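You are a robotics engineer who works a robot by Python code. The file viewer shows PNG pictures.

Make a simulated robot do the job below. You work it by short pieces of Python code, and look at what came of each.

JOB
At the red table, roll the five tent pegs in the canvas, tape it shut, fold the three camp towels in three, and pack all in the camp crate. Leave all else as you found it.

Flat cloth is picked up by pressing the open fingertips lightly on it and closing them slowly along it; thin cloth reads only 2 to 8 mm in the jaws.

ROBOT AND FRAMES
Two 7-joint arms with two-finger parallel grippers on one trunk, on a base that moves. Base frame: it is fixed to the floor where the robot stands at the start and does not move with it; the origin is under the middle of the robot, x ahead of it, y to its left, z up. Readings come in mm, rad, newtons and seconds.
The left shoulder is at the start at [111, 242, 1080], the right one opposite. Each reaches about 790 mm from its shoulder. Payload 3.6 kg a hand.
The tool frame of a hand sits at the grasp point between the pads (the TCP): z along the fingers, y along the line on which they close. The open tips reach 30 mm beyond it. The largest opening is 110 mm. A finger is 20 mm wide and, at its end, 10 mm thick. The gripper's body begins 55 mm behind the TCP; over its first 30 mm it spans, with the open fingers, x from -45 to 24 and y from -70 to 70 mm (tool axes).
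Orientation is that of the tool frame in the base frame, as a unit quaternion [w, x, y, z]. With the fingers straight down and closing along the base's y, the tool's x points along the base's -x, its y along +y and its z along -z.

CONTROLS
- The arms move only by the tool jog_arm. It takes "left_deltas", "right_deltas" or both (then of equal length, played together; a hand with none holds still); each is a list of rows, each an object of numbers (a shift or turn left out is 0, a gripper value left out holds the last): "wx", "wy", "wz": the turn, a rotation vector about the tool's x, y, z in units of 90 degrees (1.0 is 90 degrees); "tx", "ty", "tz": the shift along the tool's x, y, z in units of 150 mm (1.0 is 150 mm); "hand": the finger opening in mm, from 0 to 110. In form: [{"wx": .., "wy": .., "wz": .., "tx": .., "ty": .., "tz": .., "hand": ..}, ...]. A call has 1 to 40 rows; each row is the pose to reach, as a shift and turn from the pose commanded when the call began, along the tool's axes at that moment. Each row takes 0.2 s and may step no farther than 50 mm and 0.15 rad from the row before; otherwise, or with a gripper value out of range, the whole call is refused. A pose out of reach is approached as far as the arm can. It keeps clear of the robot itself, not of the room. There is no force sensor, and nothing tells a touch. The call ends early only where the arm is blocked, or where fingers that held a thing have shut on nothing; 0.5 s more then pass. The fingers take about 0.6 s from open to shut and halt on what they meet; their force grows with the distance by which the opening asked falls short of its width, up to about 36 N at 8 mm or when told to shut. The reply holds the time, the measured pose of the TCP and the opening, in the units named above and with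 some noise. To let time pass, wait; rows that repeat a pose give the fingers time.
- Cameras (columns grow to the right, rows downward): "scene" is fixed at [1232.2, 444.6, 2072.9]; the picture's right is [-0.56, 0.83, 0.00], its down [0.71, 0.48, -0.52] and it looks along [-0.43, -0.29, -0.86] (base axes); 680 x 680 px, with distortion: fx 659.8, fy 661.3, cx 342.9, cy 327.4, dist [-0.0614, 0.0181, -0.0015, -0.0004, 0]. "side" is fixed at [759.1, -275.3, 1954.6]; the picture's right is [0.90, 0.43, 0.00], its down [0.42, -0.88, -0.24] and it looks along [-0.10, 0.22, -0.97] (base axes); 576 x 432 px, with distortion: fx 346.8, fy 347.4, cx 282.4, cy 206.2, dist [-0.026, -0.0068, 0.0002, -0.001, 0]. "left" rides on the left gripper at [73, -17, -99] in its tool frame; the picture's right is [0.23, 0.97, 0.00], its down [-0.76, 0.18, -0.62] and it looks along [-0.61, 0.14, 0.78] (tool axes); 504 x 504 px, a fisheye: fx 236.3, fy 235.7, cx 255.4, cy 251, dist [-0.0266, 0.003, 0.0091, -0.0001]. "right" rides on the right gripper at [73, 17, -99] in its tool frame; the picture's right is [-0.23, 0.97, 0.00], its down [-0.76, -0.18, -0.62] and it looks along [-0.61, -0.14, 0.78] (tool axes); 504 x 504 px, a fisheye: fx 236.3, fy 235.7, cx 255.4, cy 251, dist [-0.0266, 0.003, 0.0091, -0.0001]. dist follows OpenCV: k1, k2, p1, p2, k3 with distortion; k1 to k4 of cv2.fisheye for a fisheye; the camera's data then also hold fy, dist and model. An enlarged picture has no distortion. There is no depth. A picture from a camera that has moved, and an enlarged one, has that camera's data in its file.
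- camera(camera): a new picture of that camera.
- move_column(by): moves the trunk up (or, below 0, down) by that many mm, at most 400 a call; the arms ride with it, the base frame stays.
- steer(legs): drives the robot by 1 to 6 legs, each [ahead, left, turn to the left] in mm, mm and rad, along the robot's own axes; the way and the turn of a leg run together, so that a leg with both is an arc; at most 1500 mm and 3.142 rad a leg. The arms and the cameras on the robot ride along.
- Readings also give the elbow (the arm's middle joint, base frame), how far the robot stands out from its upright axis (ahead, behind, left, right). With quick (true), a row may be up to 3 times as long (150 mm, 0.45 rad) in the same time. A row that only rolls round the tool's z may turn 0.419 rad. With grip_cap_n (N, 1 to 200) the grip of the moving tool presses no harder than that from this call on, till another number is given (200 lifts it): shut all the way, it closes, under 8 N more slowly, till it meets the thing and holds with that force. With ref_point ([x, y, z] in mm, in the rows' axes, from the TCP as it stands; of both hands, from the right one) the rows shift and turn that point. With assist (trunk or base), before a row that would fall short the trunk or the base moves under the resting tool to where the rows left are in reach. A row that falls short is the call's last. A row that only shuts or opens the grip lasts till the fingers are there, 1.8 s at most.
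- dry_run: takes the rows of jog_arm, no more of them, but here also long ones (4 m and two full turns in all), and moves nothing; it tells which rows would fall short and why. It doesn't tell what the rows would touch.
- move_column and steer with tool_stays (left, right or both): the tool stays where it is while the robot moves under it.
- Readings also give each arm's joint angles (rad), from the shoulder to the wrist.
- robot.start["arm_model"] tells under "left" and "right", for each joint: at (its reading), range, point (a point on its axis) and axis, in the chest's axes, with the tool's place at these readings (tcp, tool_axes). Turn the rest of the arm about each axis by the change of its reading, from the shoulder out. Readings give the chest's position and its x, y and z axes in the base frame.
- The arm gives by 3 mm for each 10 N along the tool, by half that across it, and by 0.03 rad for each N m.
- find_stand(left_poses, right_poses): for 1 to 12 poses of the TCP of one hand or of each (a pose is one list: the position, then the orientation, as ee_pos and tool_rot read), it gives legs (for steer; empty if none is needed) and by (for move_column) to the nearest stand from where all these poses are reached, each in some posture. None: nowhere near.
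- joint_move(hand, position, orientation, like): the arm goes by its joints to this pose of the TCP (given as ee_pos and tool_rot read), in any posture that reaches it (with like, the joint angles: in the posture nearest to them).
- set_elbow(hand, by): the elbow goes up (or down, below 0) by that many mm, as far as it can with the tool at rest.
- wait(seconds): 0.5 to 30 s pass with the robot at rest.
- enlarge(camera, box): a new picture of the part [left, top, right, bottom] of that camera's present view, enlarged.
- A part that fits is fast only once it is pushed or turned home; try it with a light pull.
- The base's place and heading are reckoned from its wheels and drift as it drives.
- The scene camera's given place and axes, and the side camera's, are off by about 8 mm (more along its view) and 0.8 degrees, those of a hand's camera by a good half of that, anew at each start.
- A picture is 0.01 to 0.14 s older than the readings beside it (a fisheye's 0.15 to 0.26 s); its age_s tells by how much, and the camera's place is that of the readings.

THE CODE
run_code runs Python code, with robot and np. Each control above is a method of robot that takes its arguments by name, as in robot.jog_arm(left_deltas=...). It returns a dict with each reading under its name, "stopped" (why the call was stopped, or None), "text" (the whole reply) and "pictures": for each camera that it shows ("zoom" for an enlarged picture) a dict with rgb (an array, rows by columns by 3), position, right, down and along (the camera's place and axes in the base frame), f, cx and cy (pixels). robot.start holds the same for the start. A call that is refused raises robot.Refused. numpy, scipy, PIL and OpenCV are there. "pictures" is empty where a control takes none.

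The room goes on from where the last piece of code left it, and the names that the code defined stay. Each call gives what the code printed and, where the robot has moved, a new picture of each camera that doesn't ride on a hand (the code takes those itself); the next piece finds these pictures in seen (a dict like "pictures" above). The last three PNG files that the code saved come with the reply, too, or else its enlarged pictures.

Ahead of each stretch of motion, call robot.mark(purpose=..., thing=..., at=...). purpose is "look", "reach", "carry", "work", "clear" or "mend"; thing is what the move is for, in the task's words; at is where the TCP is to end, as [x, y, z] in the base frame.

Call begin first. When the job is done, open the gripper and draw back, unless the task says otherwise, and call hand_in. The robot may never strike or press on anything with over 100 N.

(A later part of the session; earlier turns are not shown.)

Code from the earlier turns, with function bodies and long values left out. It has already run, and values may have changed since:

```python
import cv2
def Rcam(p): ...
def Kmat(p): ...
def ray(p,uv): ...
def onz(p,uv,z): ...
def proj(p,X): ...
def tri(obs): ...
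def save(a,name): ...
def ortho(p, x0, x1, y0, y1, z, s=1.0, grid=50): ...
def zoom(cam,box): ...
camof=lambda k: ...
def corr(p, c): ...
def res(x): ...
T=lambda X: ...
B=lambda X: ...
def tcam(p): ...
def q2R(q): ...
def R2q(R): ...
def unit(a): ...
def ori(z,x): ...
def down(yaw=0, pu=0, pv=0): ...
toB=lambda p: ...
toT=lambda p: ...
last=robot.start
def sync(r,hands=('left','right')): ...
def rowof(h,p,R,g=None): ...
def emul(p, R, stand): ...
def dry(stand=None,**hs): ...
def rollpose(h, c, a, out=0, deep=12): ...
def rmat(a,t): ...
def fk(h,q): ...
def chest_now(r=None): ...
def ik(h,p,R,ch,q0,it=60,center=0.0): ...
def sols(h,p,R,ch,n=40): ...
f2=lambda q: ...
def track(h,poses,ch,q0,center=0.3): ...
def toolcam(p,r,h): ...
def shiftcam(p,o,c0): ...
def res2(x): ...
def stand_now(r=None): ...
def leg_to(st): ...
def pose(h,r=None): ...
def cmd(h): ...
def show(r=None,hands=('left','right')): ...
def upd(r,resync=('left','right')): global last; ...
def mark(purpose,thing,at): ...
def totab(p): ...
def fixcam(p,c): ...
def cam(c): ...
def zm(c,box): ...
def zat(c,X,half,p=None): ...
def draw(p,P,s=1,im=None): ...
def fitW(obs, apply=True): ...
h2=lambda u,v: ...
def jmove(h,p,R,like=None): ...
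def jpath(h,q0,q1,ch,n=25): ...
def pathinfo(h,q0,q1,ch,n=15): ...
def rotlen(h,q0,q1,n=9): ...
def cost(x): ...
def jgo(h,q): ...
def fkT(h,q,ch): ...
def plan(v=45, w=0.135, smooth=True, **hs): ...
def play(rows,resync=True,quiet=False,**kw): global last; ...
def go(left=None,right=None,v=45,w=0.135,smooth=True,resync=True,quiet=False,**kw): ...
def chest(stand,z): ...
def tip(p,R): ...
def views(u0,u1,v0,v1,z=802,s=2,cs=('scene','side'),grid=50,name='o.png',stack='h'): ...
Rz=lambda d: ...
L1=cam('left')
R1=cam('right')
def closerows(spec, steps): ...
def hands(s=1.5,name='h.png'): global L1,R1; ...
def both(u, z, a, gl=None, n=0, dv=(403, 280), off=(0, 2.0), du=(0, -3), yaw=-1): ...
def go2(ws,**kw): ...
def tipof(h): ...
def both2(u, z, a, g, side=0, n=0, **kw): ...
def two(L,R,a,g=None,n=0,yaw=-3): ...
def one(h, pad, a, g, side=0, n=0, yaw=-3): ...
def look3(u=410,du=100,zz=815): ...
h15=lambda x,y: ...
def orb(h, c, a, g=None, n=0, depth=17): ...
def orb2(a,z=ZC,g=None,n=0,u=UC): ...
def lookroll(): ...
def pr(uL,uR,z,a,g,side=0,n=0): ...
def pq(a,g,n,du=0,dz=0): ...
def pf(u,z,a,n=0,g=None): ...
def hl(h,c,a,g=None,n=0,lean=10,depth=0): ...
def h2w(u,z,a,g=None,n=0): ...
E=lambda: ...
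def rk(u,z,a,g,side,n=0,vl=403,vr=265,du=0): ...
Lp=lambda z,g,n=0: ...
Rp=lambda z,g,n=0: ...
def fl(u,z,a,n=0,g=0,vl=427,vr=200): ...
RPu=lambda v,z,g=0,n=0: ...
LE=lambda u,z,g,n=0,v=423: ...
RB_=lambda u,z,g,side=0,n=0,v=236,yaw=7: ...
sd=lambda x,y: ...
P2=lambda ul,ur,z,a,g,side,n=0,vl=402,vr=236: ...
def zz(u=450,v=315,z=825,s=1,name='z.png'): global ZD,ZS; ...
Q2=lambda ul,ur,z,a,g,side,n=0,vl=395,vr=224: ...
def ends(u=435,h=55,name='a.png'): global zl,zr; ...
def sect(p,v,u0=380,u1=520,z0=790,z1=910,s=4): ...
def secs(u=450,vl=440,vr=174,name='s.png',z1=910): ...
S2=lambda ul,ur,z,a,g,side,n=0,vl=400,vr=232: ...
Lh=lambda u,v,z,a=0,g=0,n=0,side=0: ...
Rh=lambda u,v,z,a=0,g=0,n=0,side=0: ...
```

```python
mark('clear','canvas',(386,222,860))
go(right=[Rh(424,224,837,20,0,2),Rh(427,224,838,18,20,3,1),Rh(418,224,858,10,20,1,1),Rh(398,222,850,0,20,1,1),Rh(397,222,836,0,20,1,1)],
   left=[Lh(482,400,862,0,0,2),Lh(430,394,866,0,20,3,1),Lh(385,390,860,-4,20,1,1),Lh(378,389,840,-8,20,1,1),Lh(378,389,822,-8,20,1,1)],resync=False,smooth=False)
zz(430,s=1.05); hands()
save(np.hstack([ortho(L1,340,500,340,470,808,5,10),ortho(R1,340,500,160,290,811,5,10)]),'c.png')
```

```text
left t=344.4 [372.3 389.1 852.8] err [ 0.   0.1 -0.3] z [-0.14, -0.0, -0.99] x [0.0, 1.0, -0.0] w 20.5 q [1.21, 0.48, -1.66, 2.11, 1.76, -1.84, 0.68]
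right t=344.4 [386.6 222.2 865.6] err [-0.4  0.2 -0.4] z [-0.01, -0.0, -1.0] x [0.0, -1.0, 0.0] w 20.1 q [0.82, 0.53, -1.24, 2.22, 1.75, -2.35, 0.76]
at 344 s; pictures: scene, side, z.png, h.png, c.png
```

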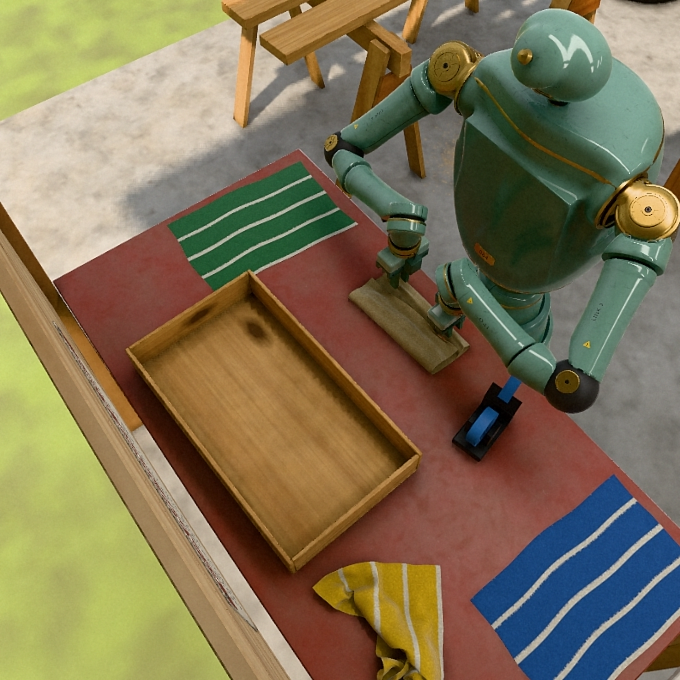

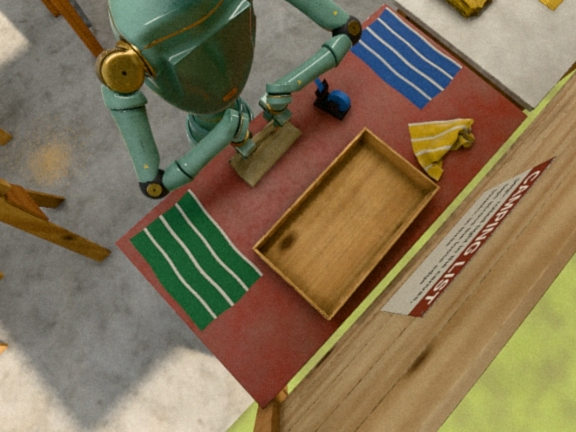

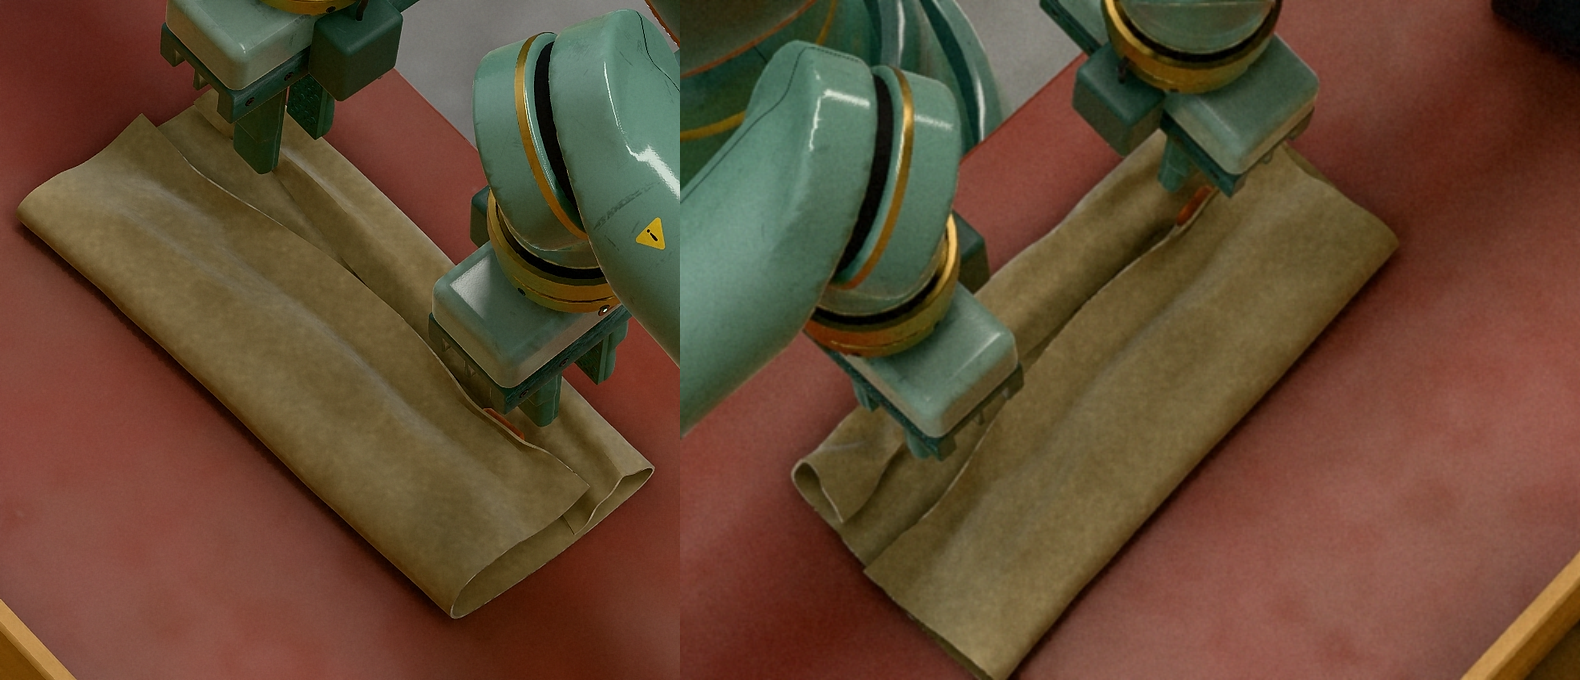

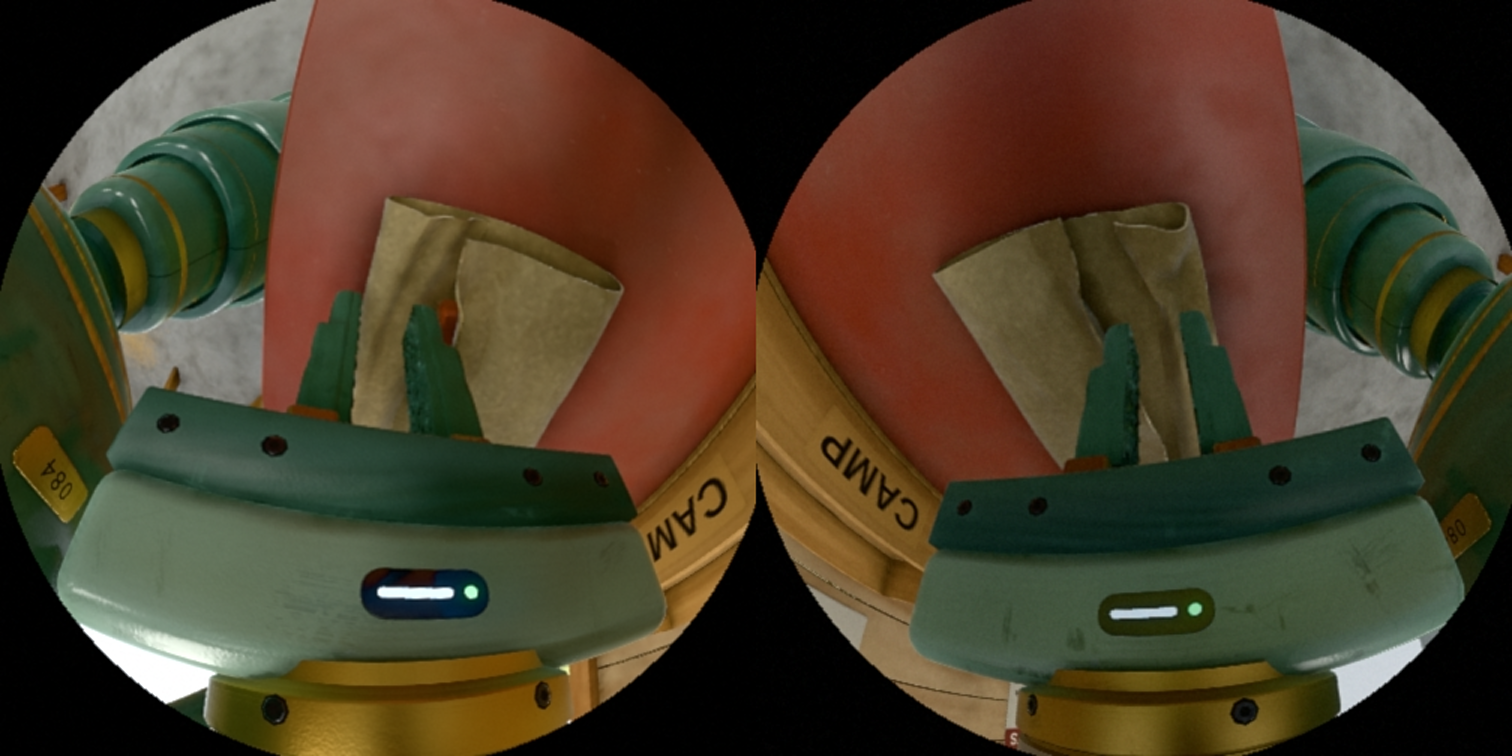

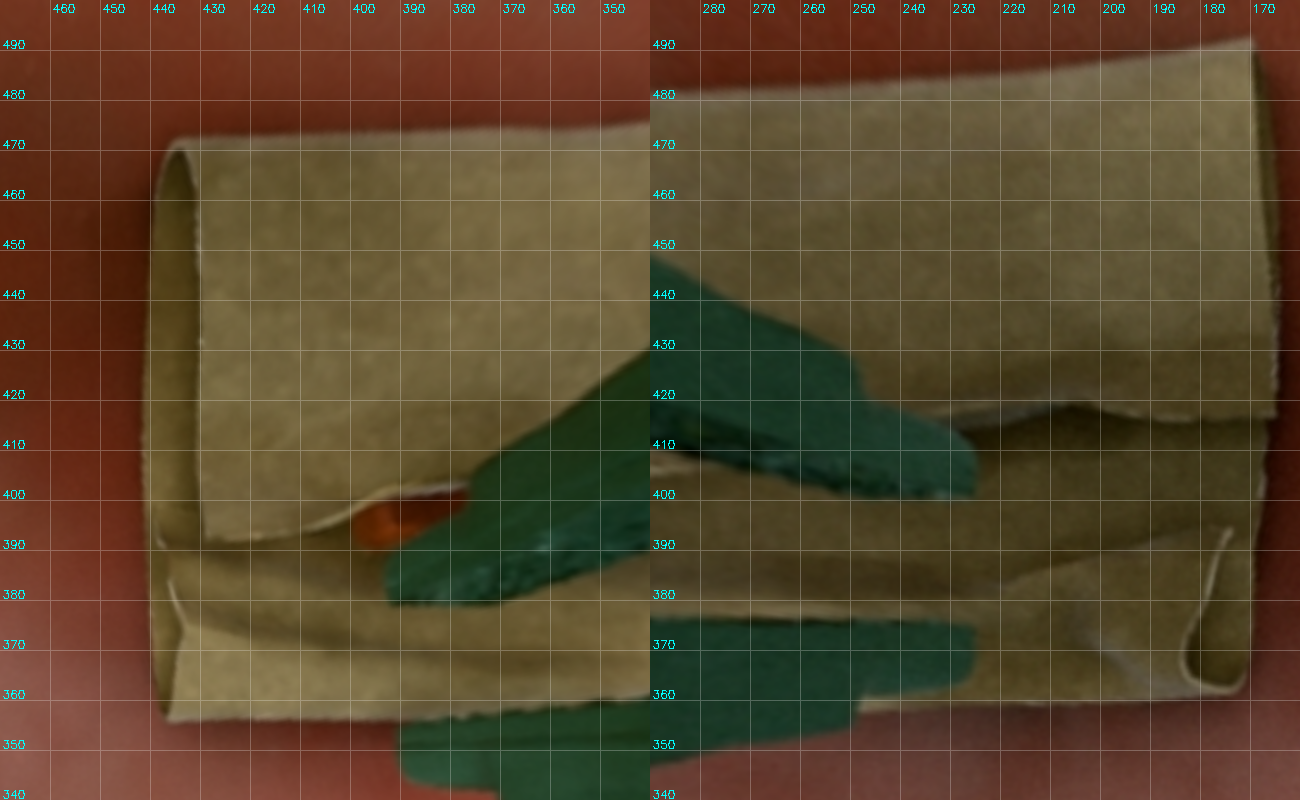

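```python
mark('work','tent peg',(396,389,837))
go(left=[Lh(378,389,806.5,-8,20,2,1),Lh(407,389,806.5,-8,20,4,1)],right=[Rh(396,222,826,-2,20,2,1),Rh(396,222,818,-3,20,4,1)],resync=False,smooth=False)
zz(430,s=1.05)
zl=zat('left',(400,395,804),80); zr=zat('right',(390,222,808),80)
save(np.hstack([zl['rgb'],zr['rgb']]),'a.png')
save(np.hstack([ortho(cam('left'),340,500,340,470,804,5,10),ortho(cam('right'),340,500,160,290,808,5,10)]),'c.png')
```

```text
left t=346.0 [401.5 389.  837.4] err [ 0.2  0.  -0.2] z [-0.14, -0.0, -0.99] x [0.0, 1.0, -0.0] w 20.5 q [1.19, 0.47, -1.64, 1.99, 1.74, -1.81, 0.56]
right t=346.0 [386.9 221.7 848.4] err [-0.6 -0.3 -0.1] z [-0.05, 0.0, -1.0] x [0.0, -1.0, -0.0] w 20.1 q [0.78, 0.52, -1.22, 2.16, 1.71, -2.31, 0.67]
at 346 s; pictures: scene, side, z.png, a.png, c.png
```

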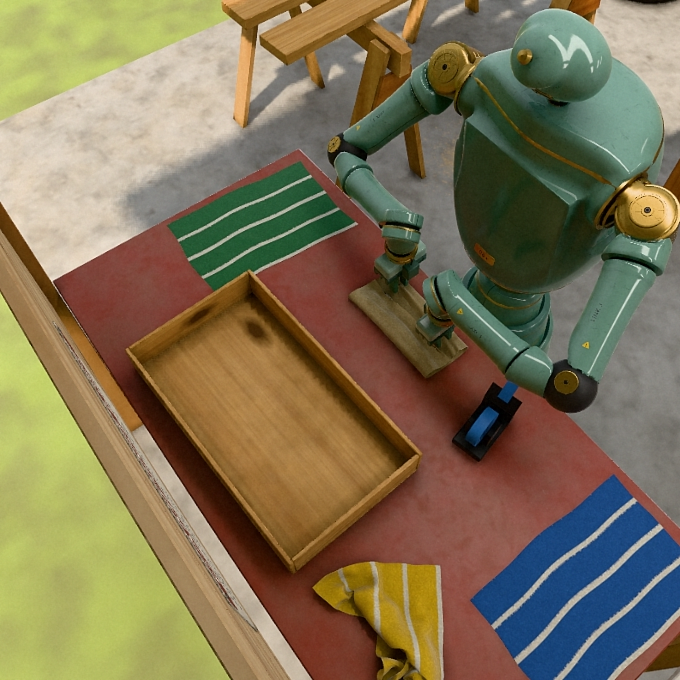

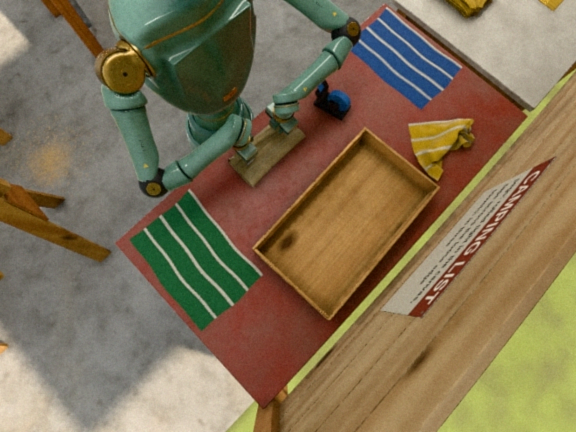

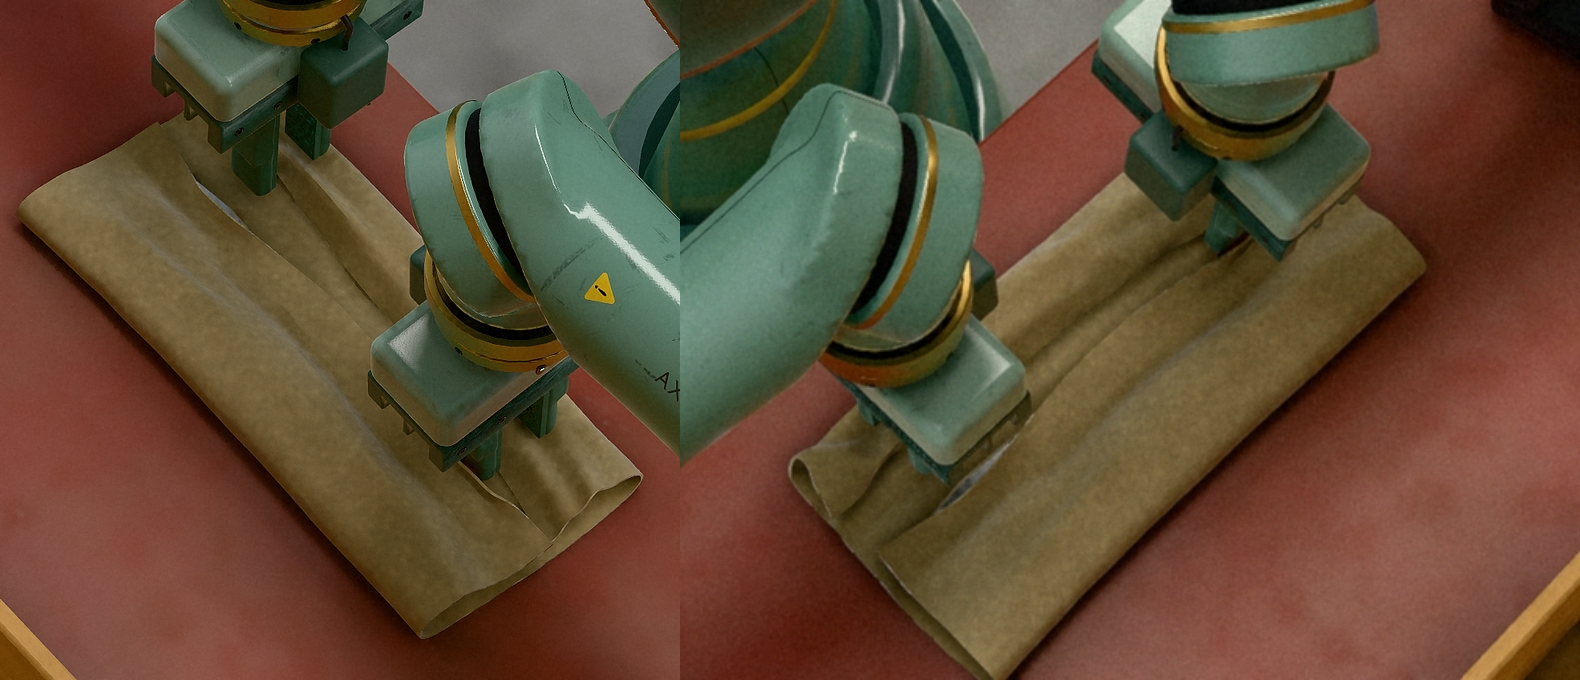

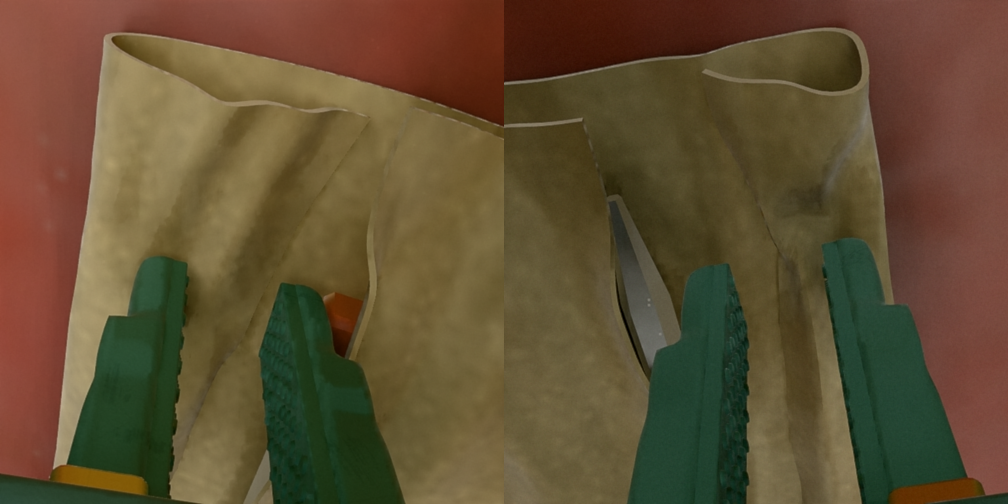

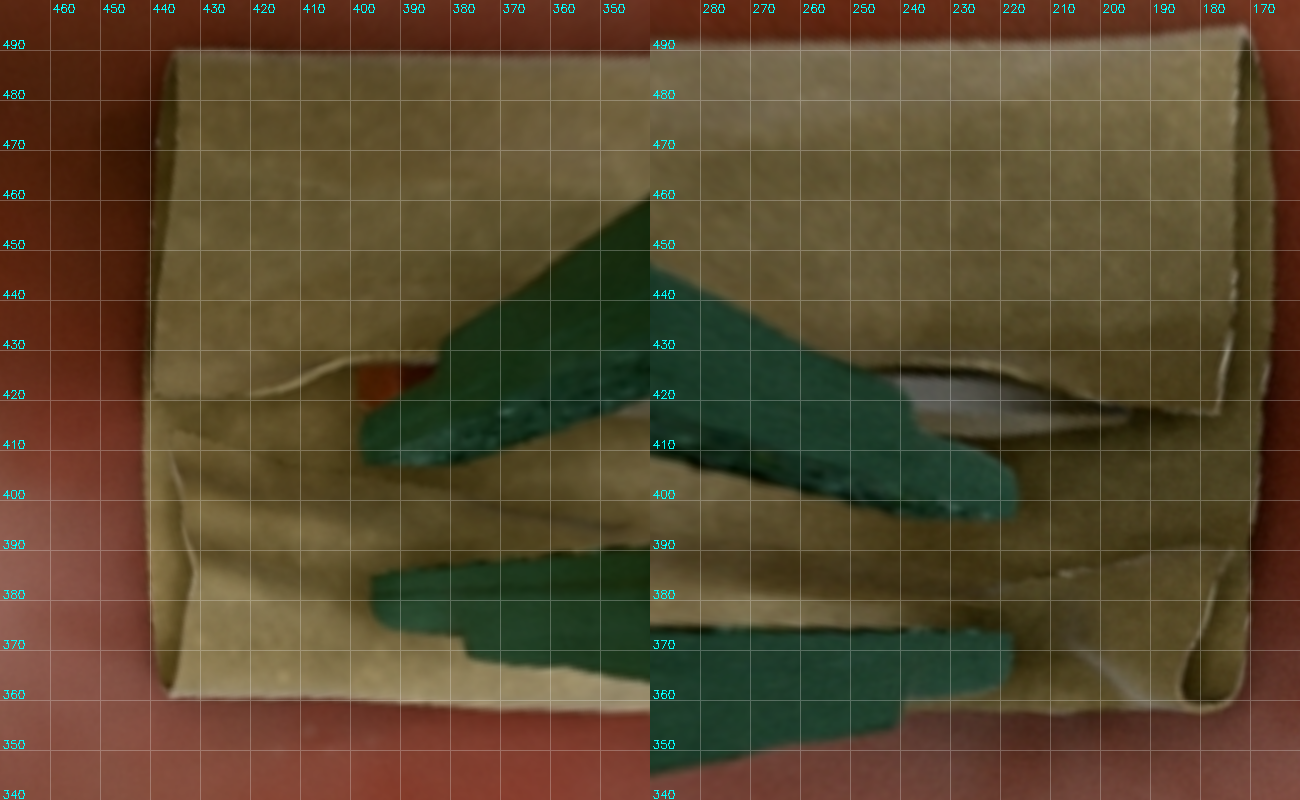

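```python
mark('reach','canvas',(406,389,831))
T2=lambda ul,ur,z,a,g,side,n=0,vl=389,vr=222:Q2(ul,ur,z,a,g,side,n,vl,vr)
go2([T2(407.5,390,805,-4,20,1,1),T2(407.5,389,800.1,-3.5,20,1,2)],resync=False,smooth=False,quiet=True); print(E())
go2([T2(407.5,389,800.2,-2,14,1,1),T2(407.5,389,800.5,0,8,1,1),T2(407,388.5,801.0,0,0,1,1),T2(407,388.5,801.0,0,0,1,2)],resync=False,smooth=False); print(E())
if min(last['left_width'],last['right_width'])>1.0:
    mark('work','canvas',(385,392,868))
    go2([T2(402,385,813,0,0,0,1),T2(388,378,838,0,0,0,2,391,222)],resync=False)
zz(430,s=1.05); hands()
```

```text
[0.4, -0.2]
left t=348.4 [405.7 388.4 832.8] err [-1.3 -0.6  1.8] z [-0.01, 0.0, -1.0] x [0.0, 1.0, 0.0] w 3.3 q [1.18, 0.47, -1.67, 2.05, 1.58, -1.82, 0.63]
right t=348.4 [387.3 222.5 834.7] err [-1.2  0.5  0.2] z [-0.0, 0.0, -1.0] x [0.0, -1.0, -0.0] w 3.3 q [0.73, 0.52, -1.22, 2.16, 1.59, -2.28, 0.63]
[1.8, 0.2]
left t=349.6 [388.5 391.5 868.2] err [0.5 0.5 0.2] z [-0.0, 0.0, -1.0] x [-0.0, 1.0, 0.0] w 2.3 q [1.26, 0.48, -1.68, 2.18, 1.68, -1.88, 0.76]
right t=349.6 [376.9 222.6 871. ] err [-1.1  0.6 -0.5] z [-0.0, -0.0, -1.0] x [-0.0, -1.0, 0.0] w 3.3 q [0.83, 0.53, -1.26, 2.26, 1.77, -2.38, 0.82]
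at 350 s; pictures: scene, side, z.png, h.png
```

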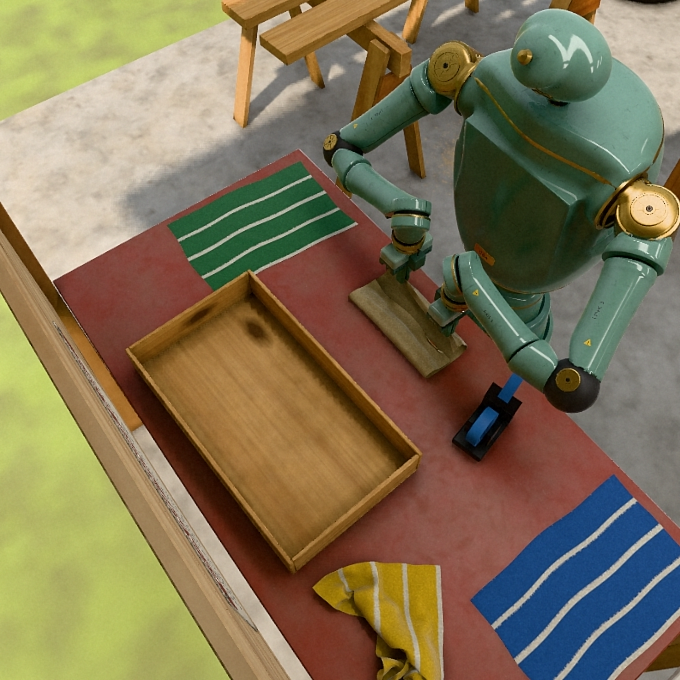

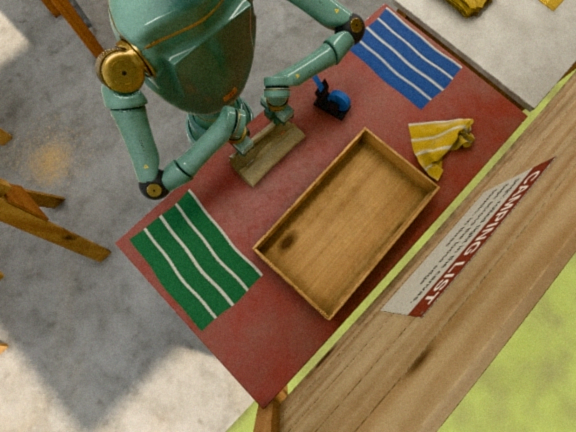

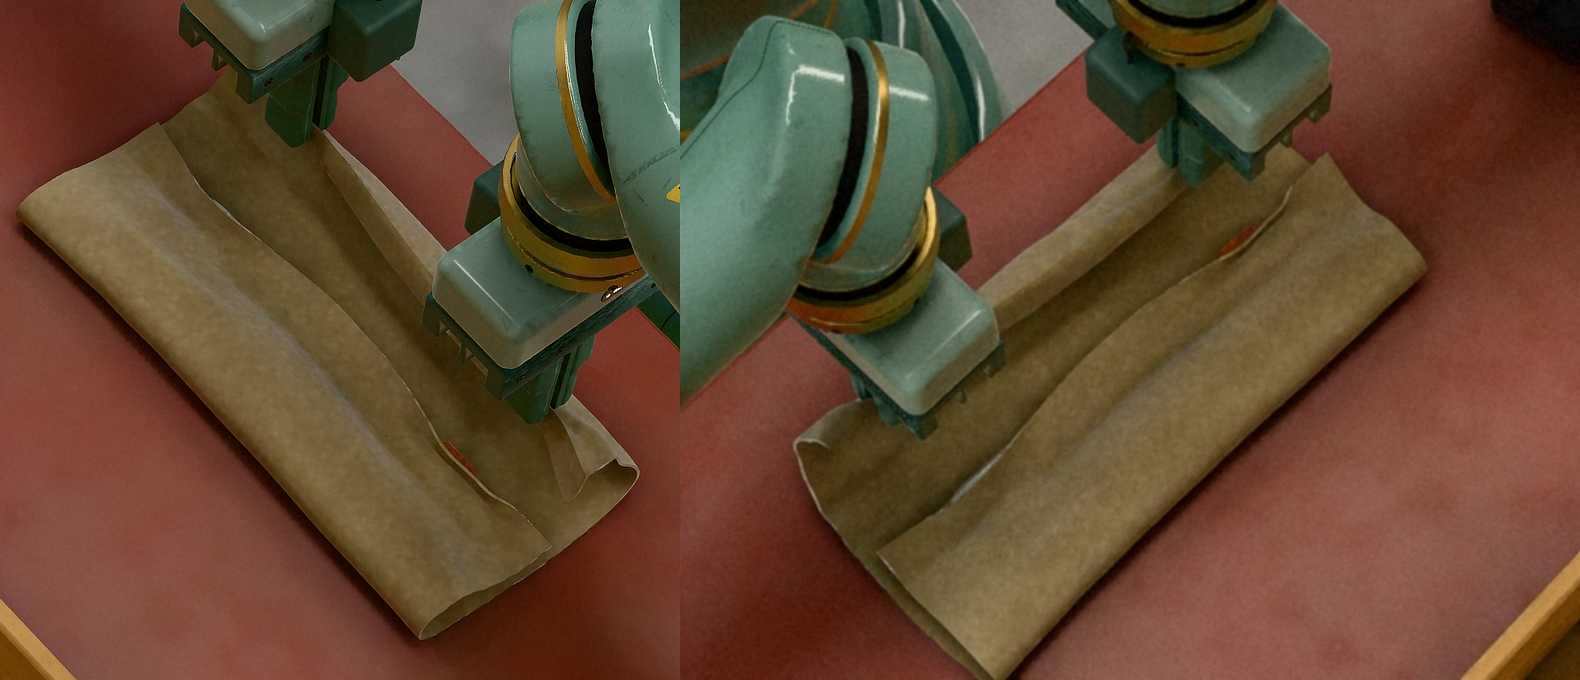

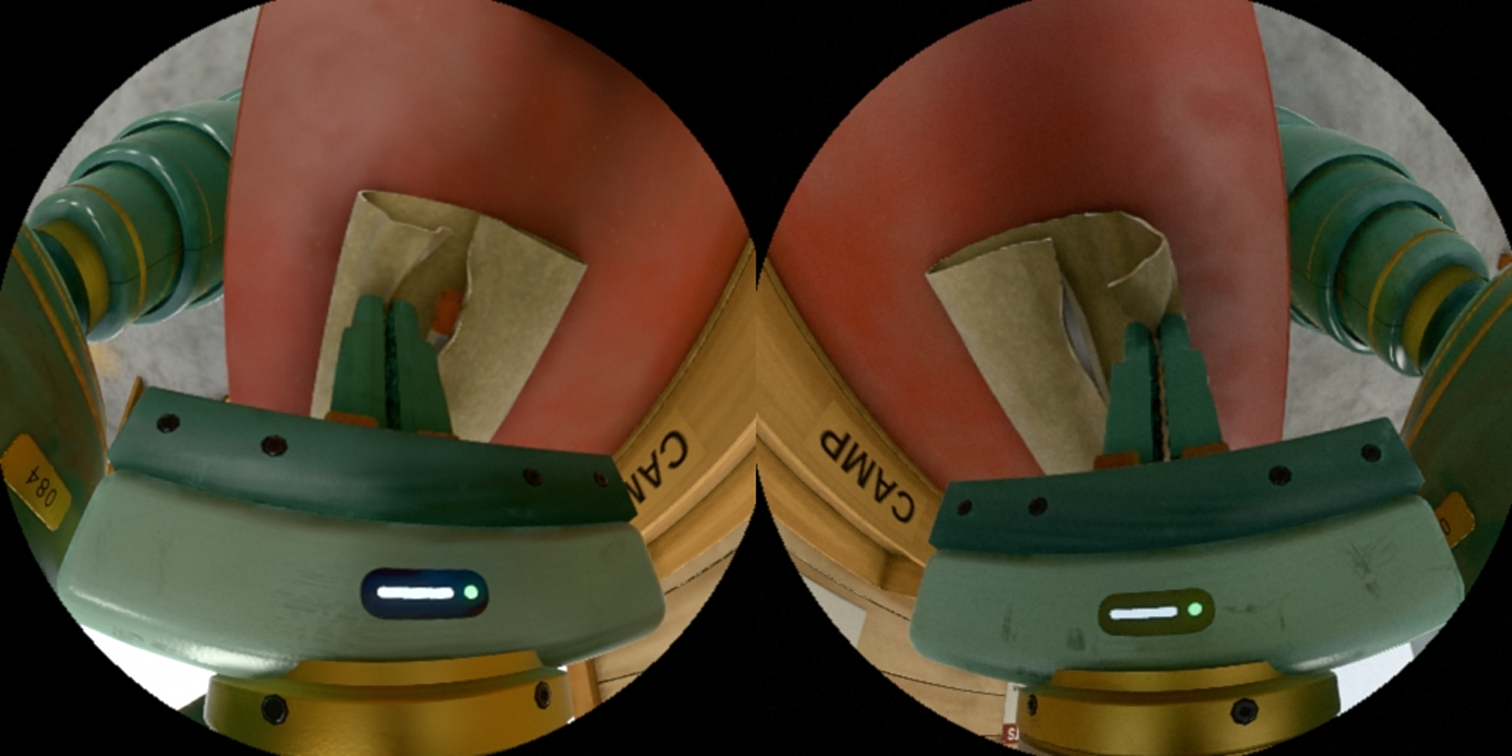

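```python
mark('work','canvas',(490,392,868))
go2([T2(386,384,866,0,0,0,1,391,222),T2(403,402,886,0,0,0,1,391,222),T2(431,430,887,-4,0,0,1,391,222),T2(459,457,871,-10,0,0,1,391,222),T2(477,474,849,-15,0,0,1,391,222),T2(482,479,838,-15,0,0,1,391,222)],resync=False)
zz(450,s=1.05); ends(455,75); secs(450,z1=880)
```

```text
left t=351.7 [490.2 390.8 866.3] err [ 0.5 -0.2 -0.7] z [-0.26, -0.0, -0.97] x [0.0, 1.0, -0.0] w 2.3 q [1.28, 0.39, -1.52, 1.63, 2.04, -1.91, 0.28]
right t=351.7 [485.9 222.5 870.1] err [-0.8  0.5 -0.4] z [-0.26, 0.0, -0.97] x [0.0, -1.0, -0.0] w 3.3 q [0.98, 0.39, -1.1, 1.69, 2.07, -2.4, 0.46]
at 352 s; pictures: scene, side, z.png, a.png, s.png
```

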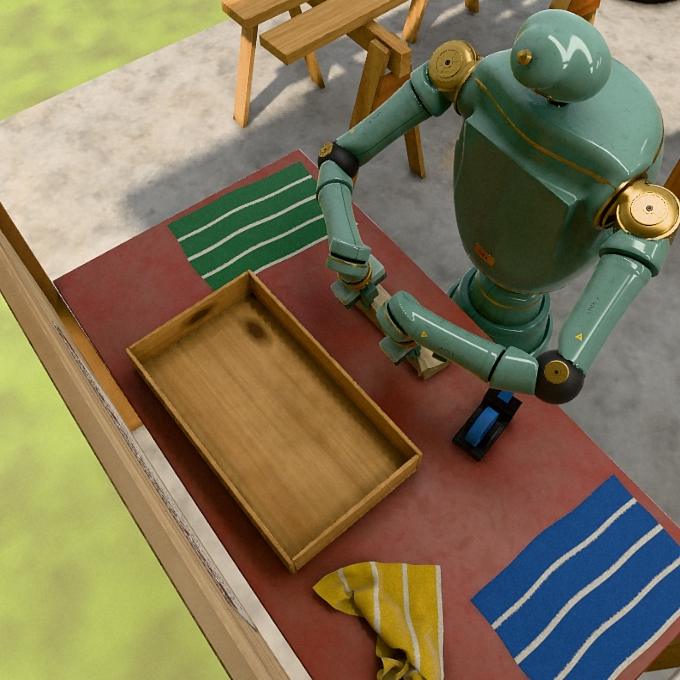

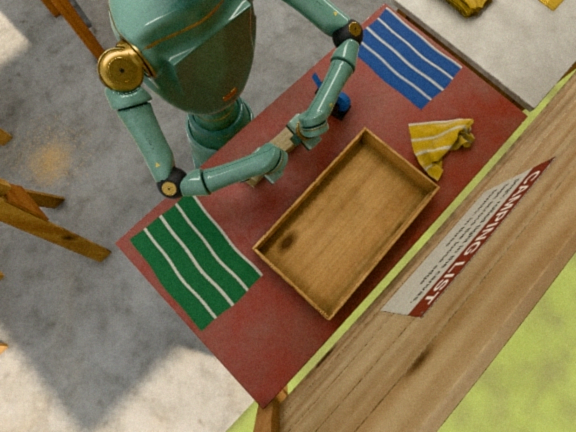

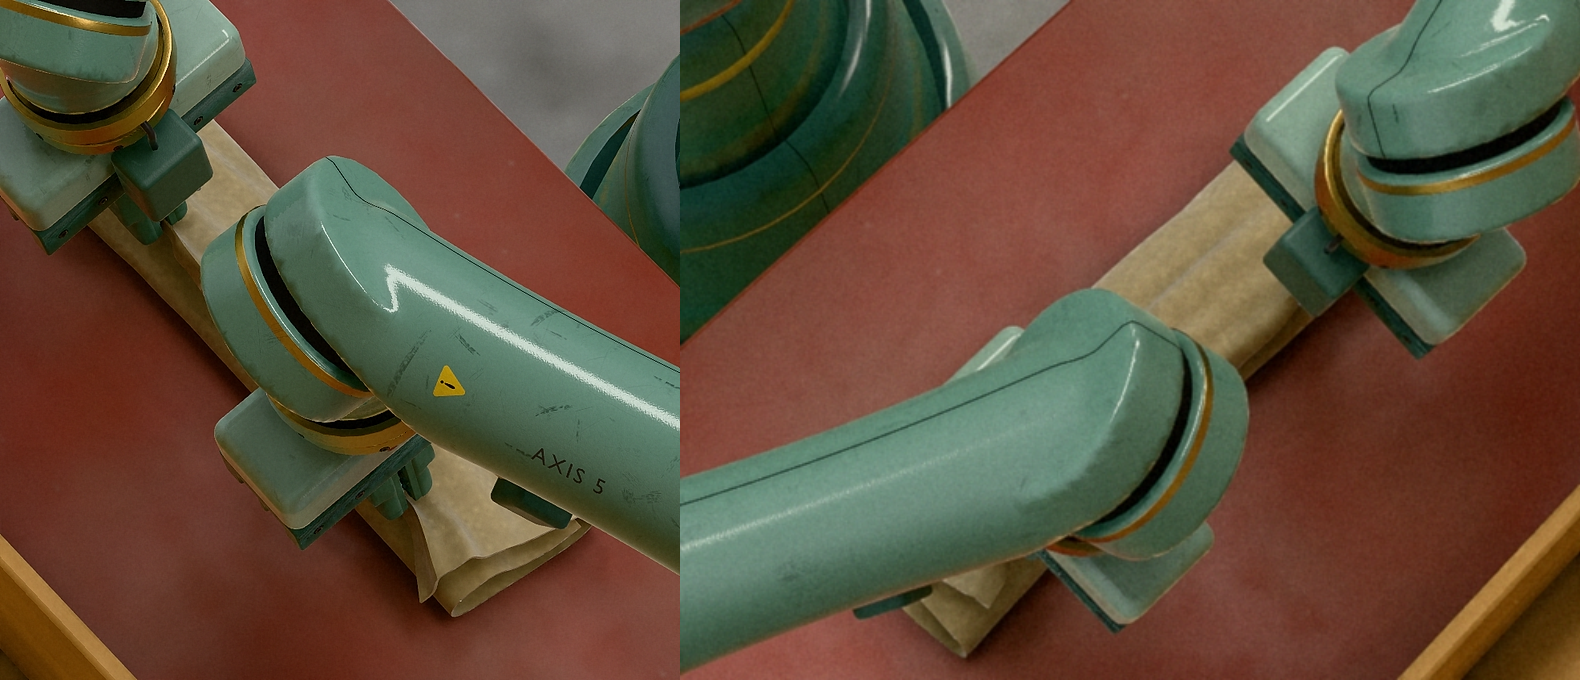

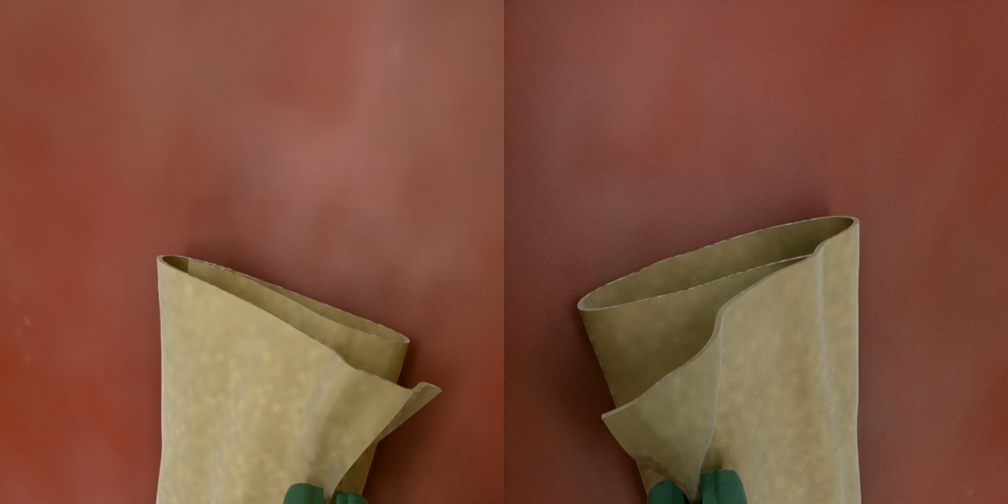

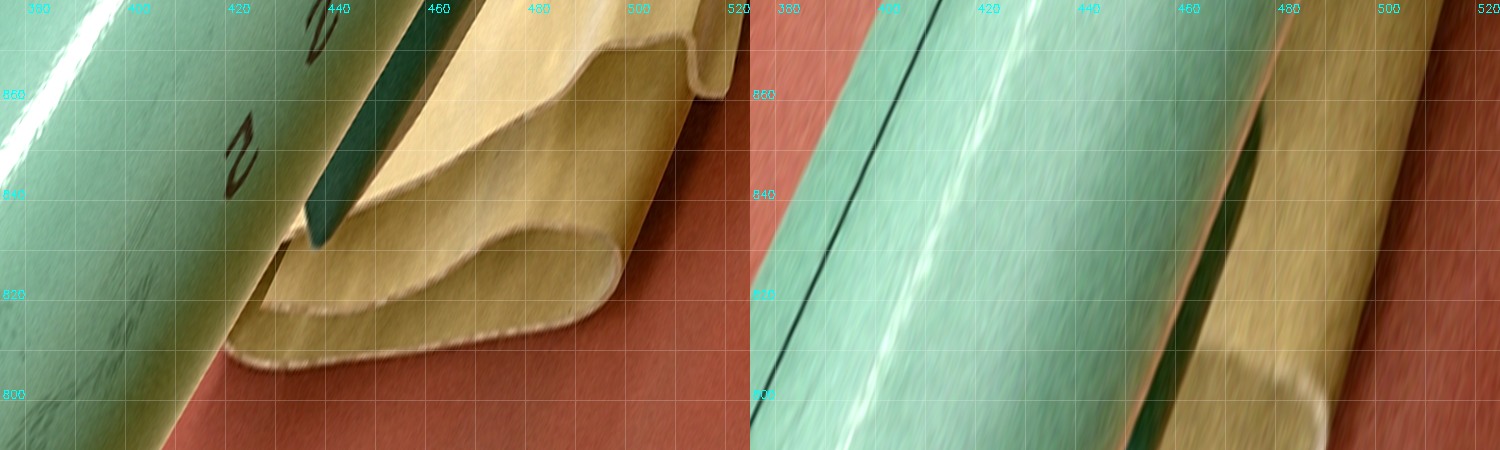

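```python
ws=[T2(480,477,860,-15,0,0,1,391,222),T2(503,500,868,-12,0,0,2,391,222),T2(512,509,845,-8,0,0,1,391,222),T2(510,507,824,-5,0,0,1,391,222),T2(506,503,812,-5,0,0,1,391,222)]
print(dry(left=[w[0] for w in ws],right=[w[1] for w in ws])['text'][:200])
mark('work','canvas',(508,391,842))
go2(ws,resync=False,smooth=False)
zz(460,s=1.05); ends(465,75); secs(460,z1=880)
```

```text
every row is in reach
left t=353.3 [509.  390.6 841.3] err [ 0.4 -0.4 -0.6] z [-0.09, 0.0, -1.0] x [0.0, 1.0, 0.0] w 2.3 q [1.23, 0.4, -1.52, 1.65, 1.78, -1.82, 0.26]
right t=353.3 [506.2 222.3 847.9] err [0.6 0.3 2.5] z [-0.09, 0.0, -1.0] x [-0.0, -1.0, -0.0] w 3.3 q [0.85, 0.36, -1.0, 1.71, 1.75, -2.34, 0.33]
at 353 s; pictures: scene, side, z.png, a.png, s.png
```

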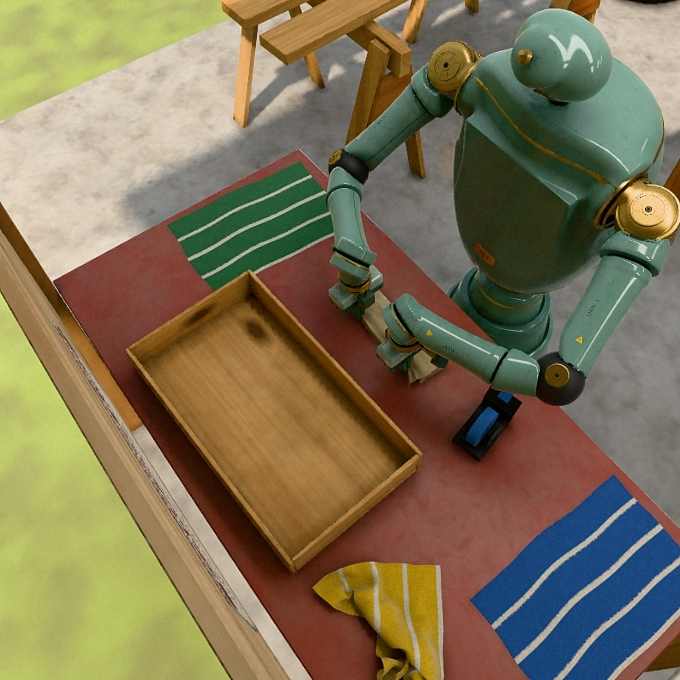

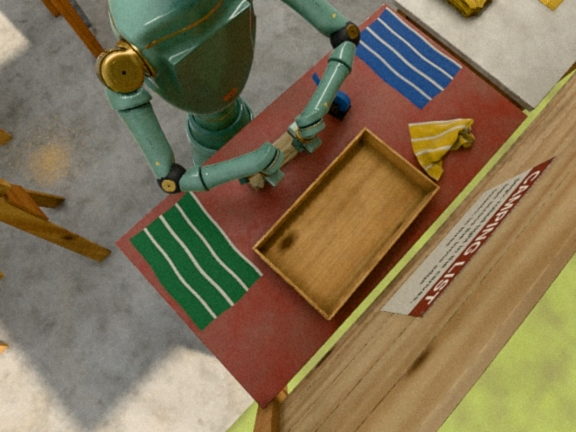

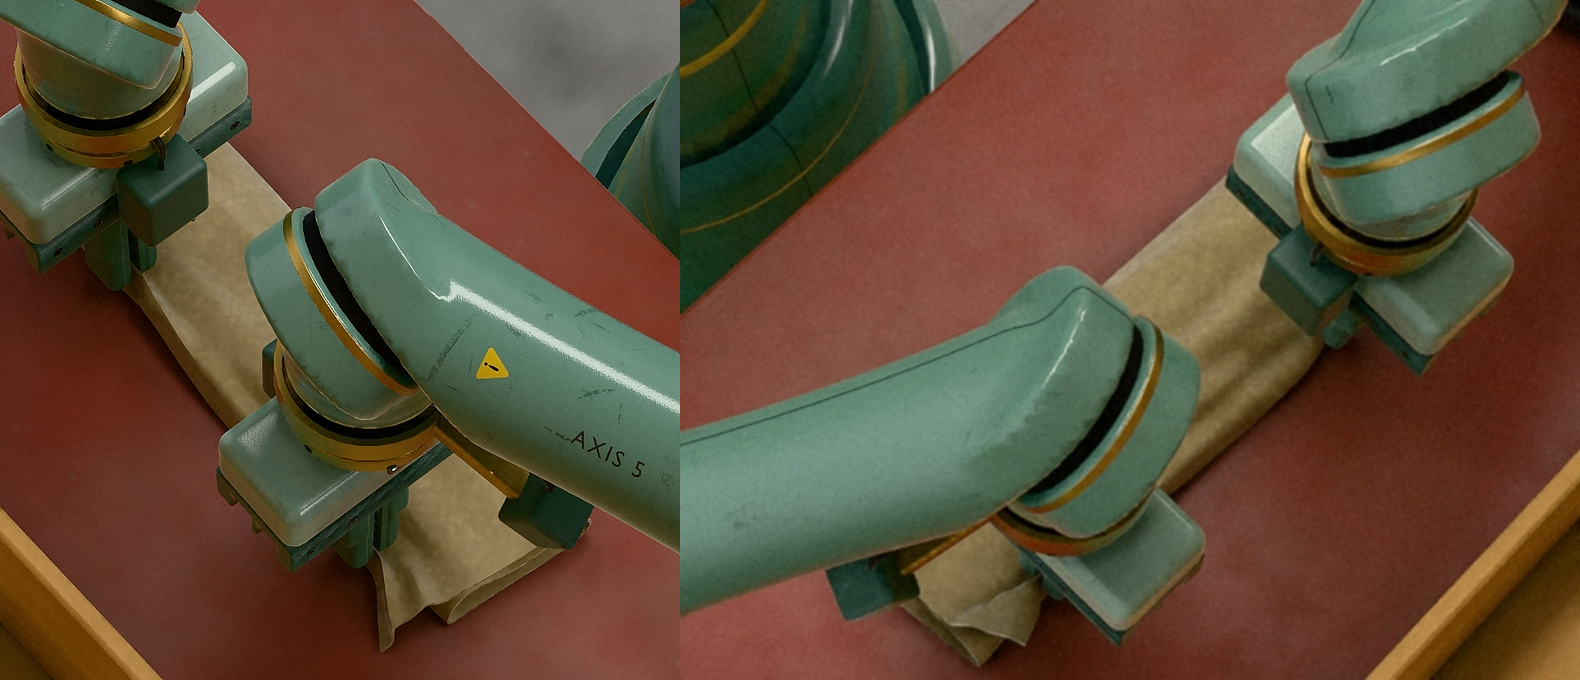

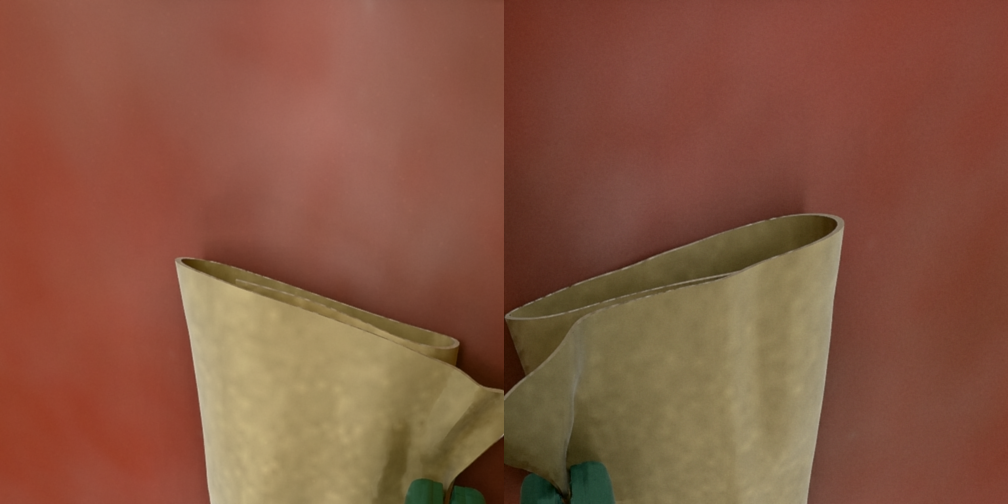

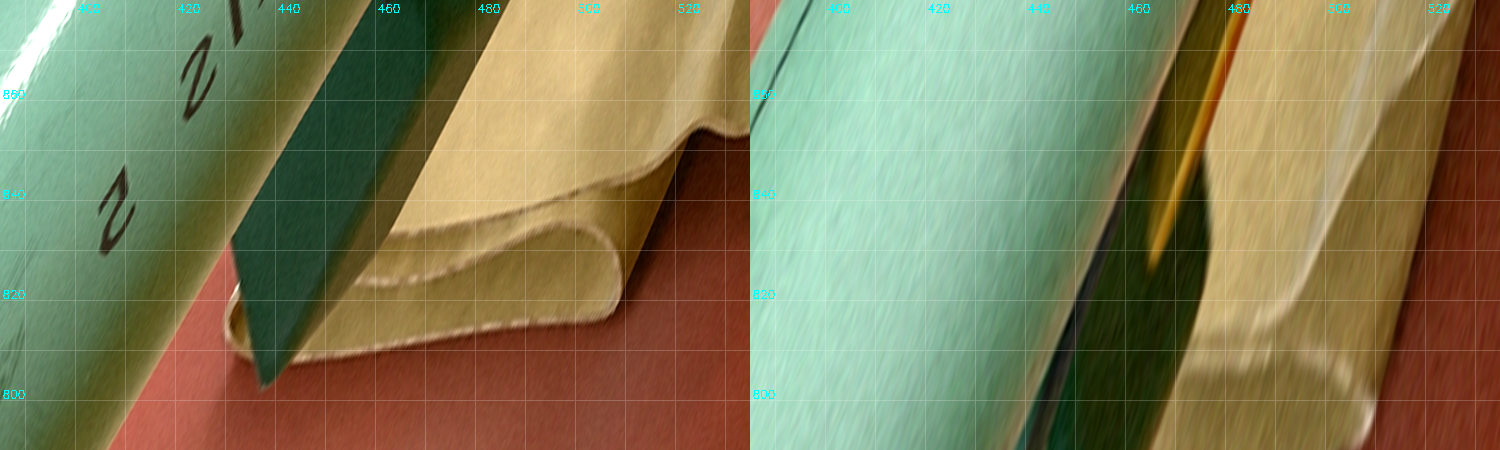

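```python
hands()
save(np.hstack([ortho(L1,400,550,340,470,815,5,10),ortho(R1,400,550,155,285,818,5,10)]),'c.png')
zl=zat('left',(470,425,815),110); zr=zat('right',(470,190,818),110)
f=lambda a:np.clip((a.astype(float)-30)*1.6,0,255).astype(np.uint8)
save(cv2.resize(f(np.hstack([zl['rgb'],zr['rgb']])),None,fx=1.5,fy=1.5,interpolation=cv2.INTER_CUBIC),'a.png')
```

```text
at 353 s; pictures: h.png, c.png, a.png
```

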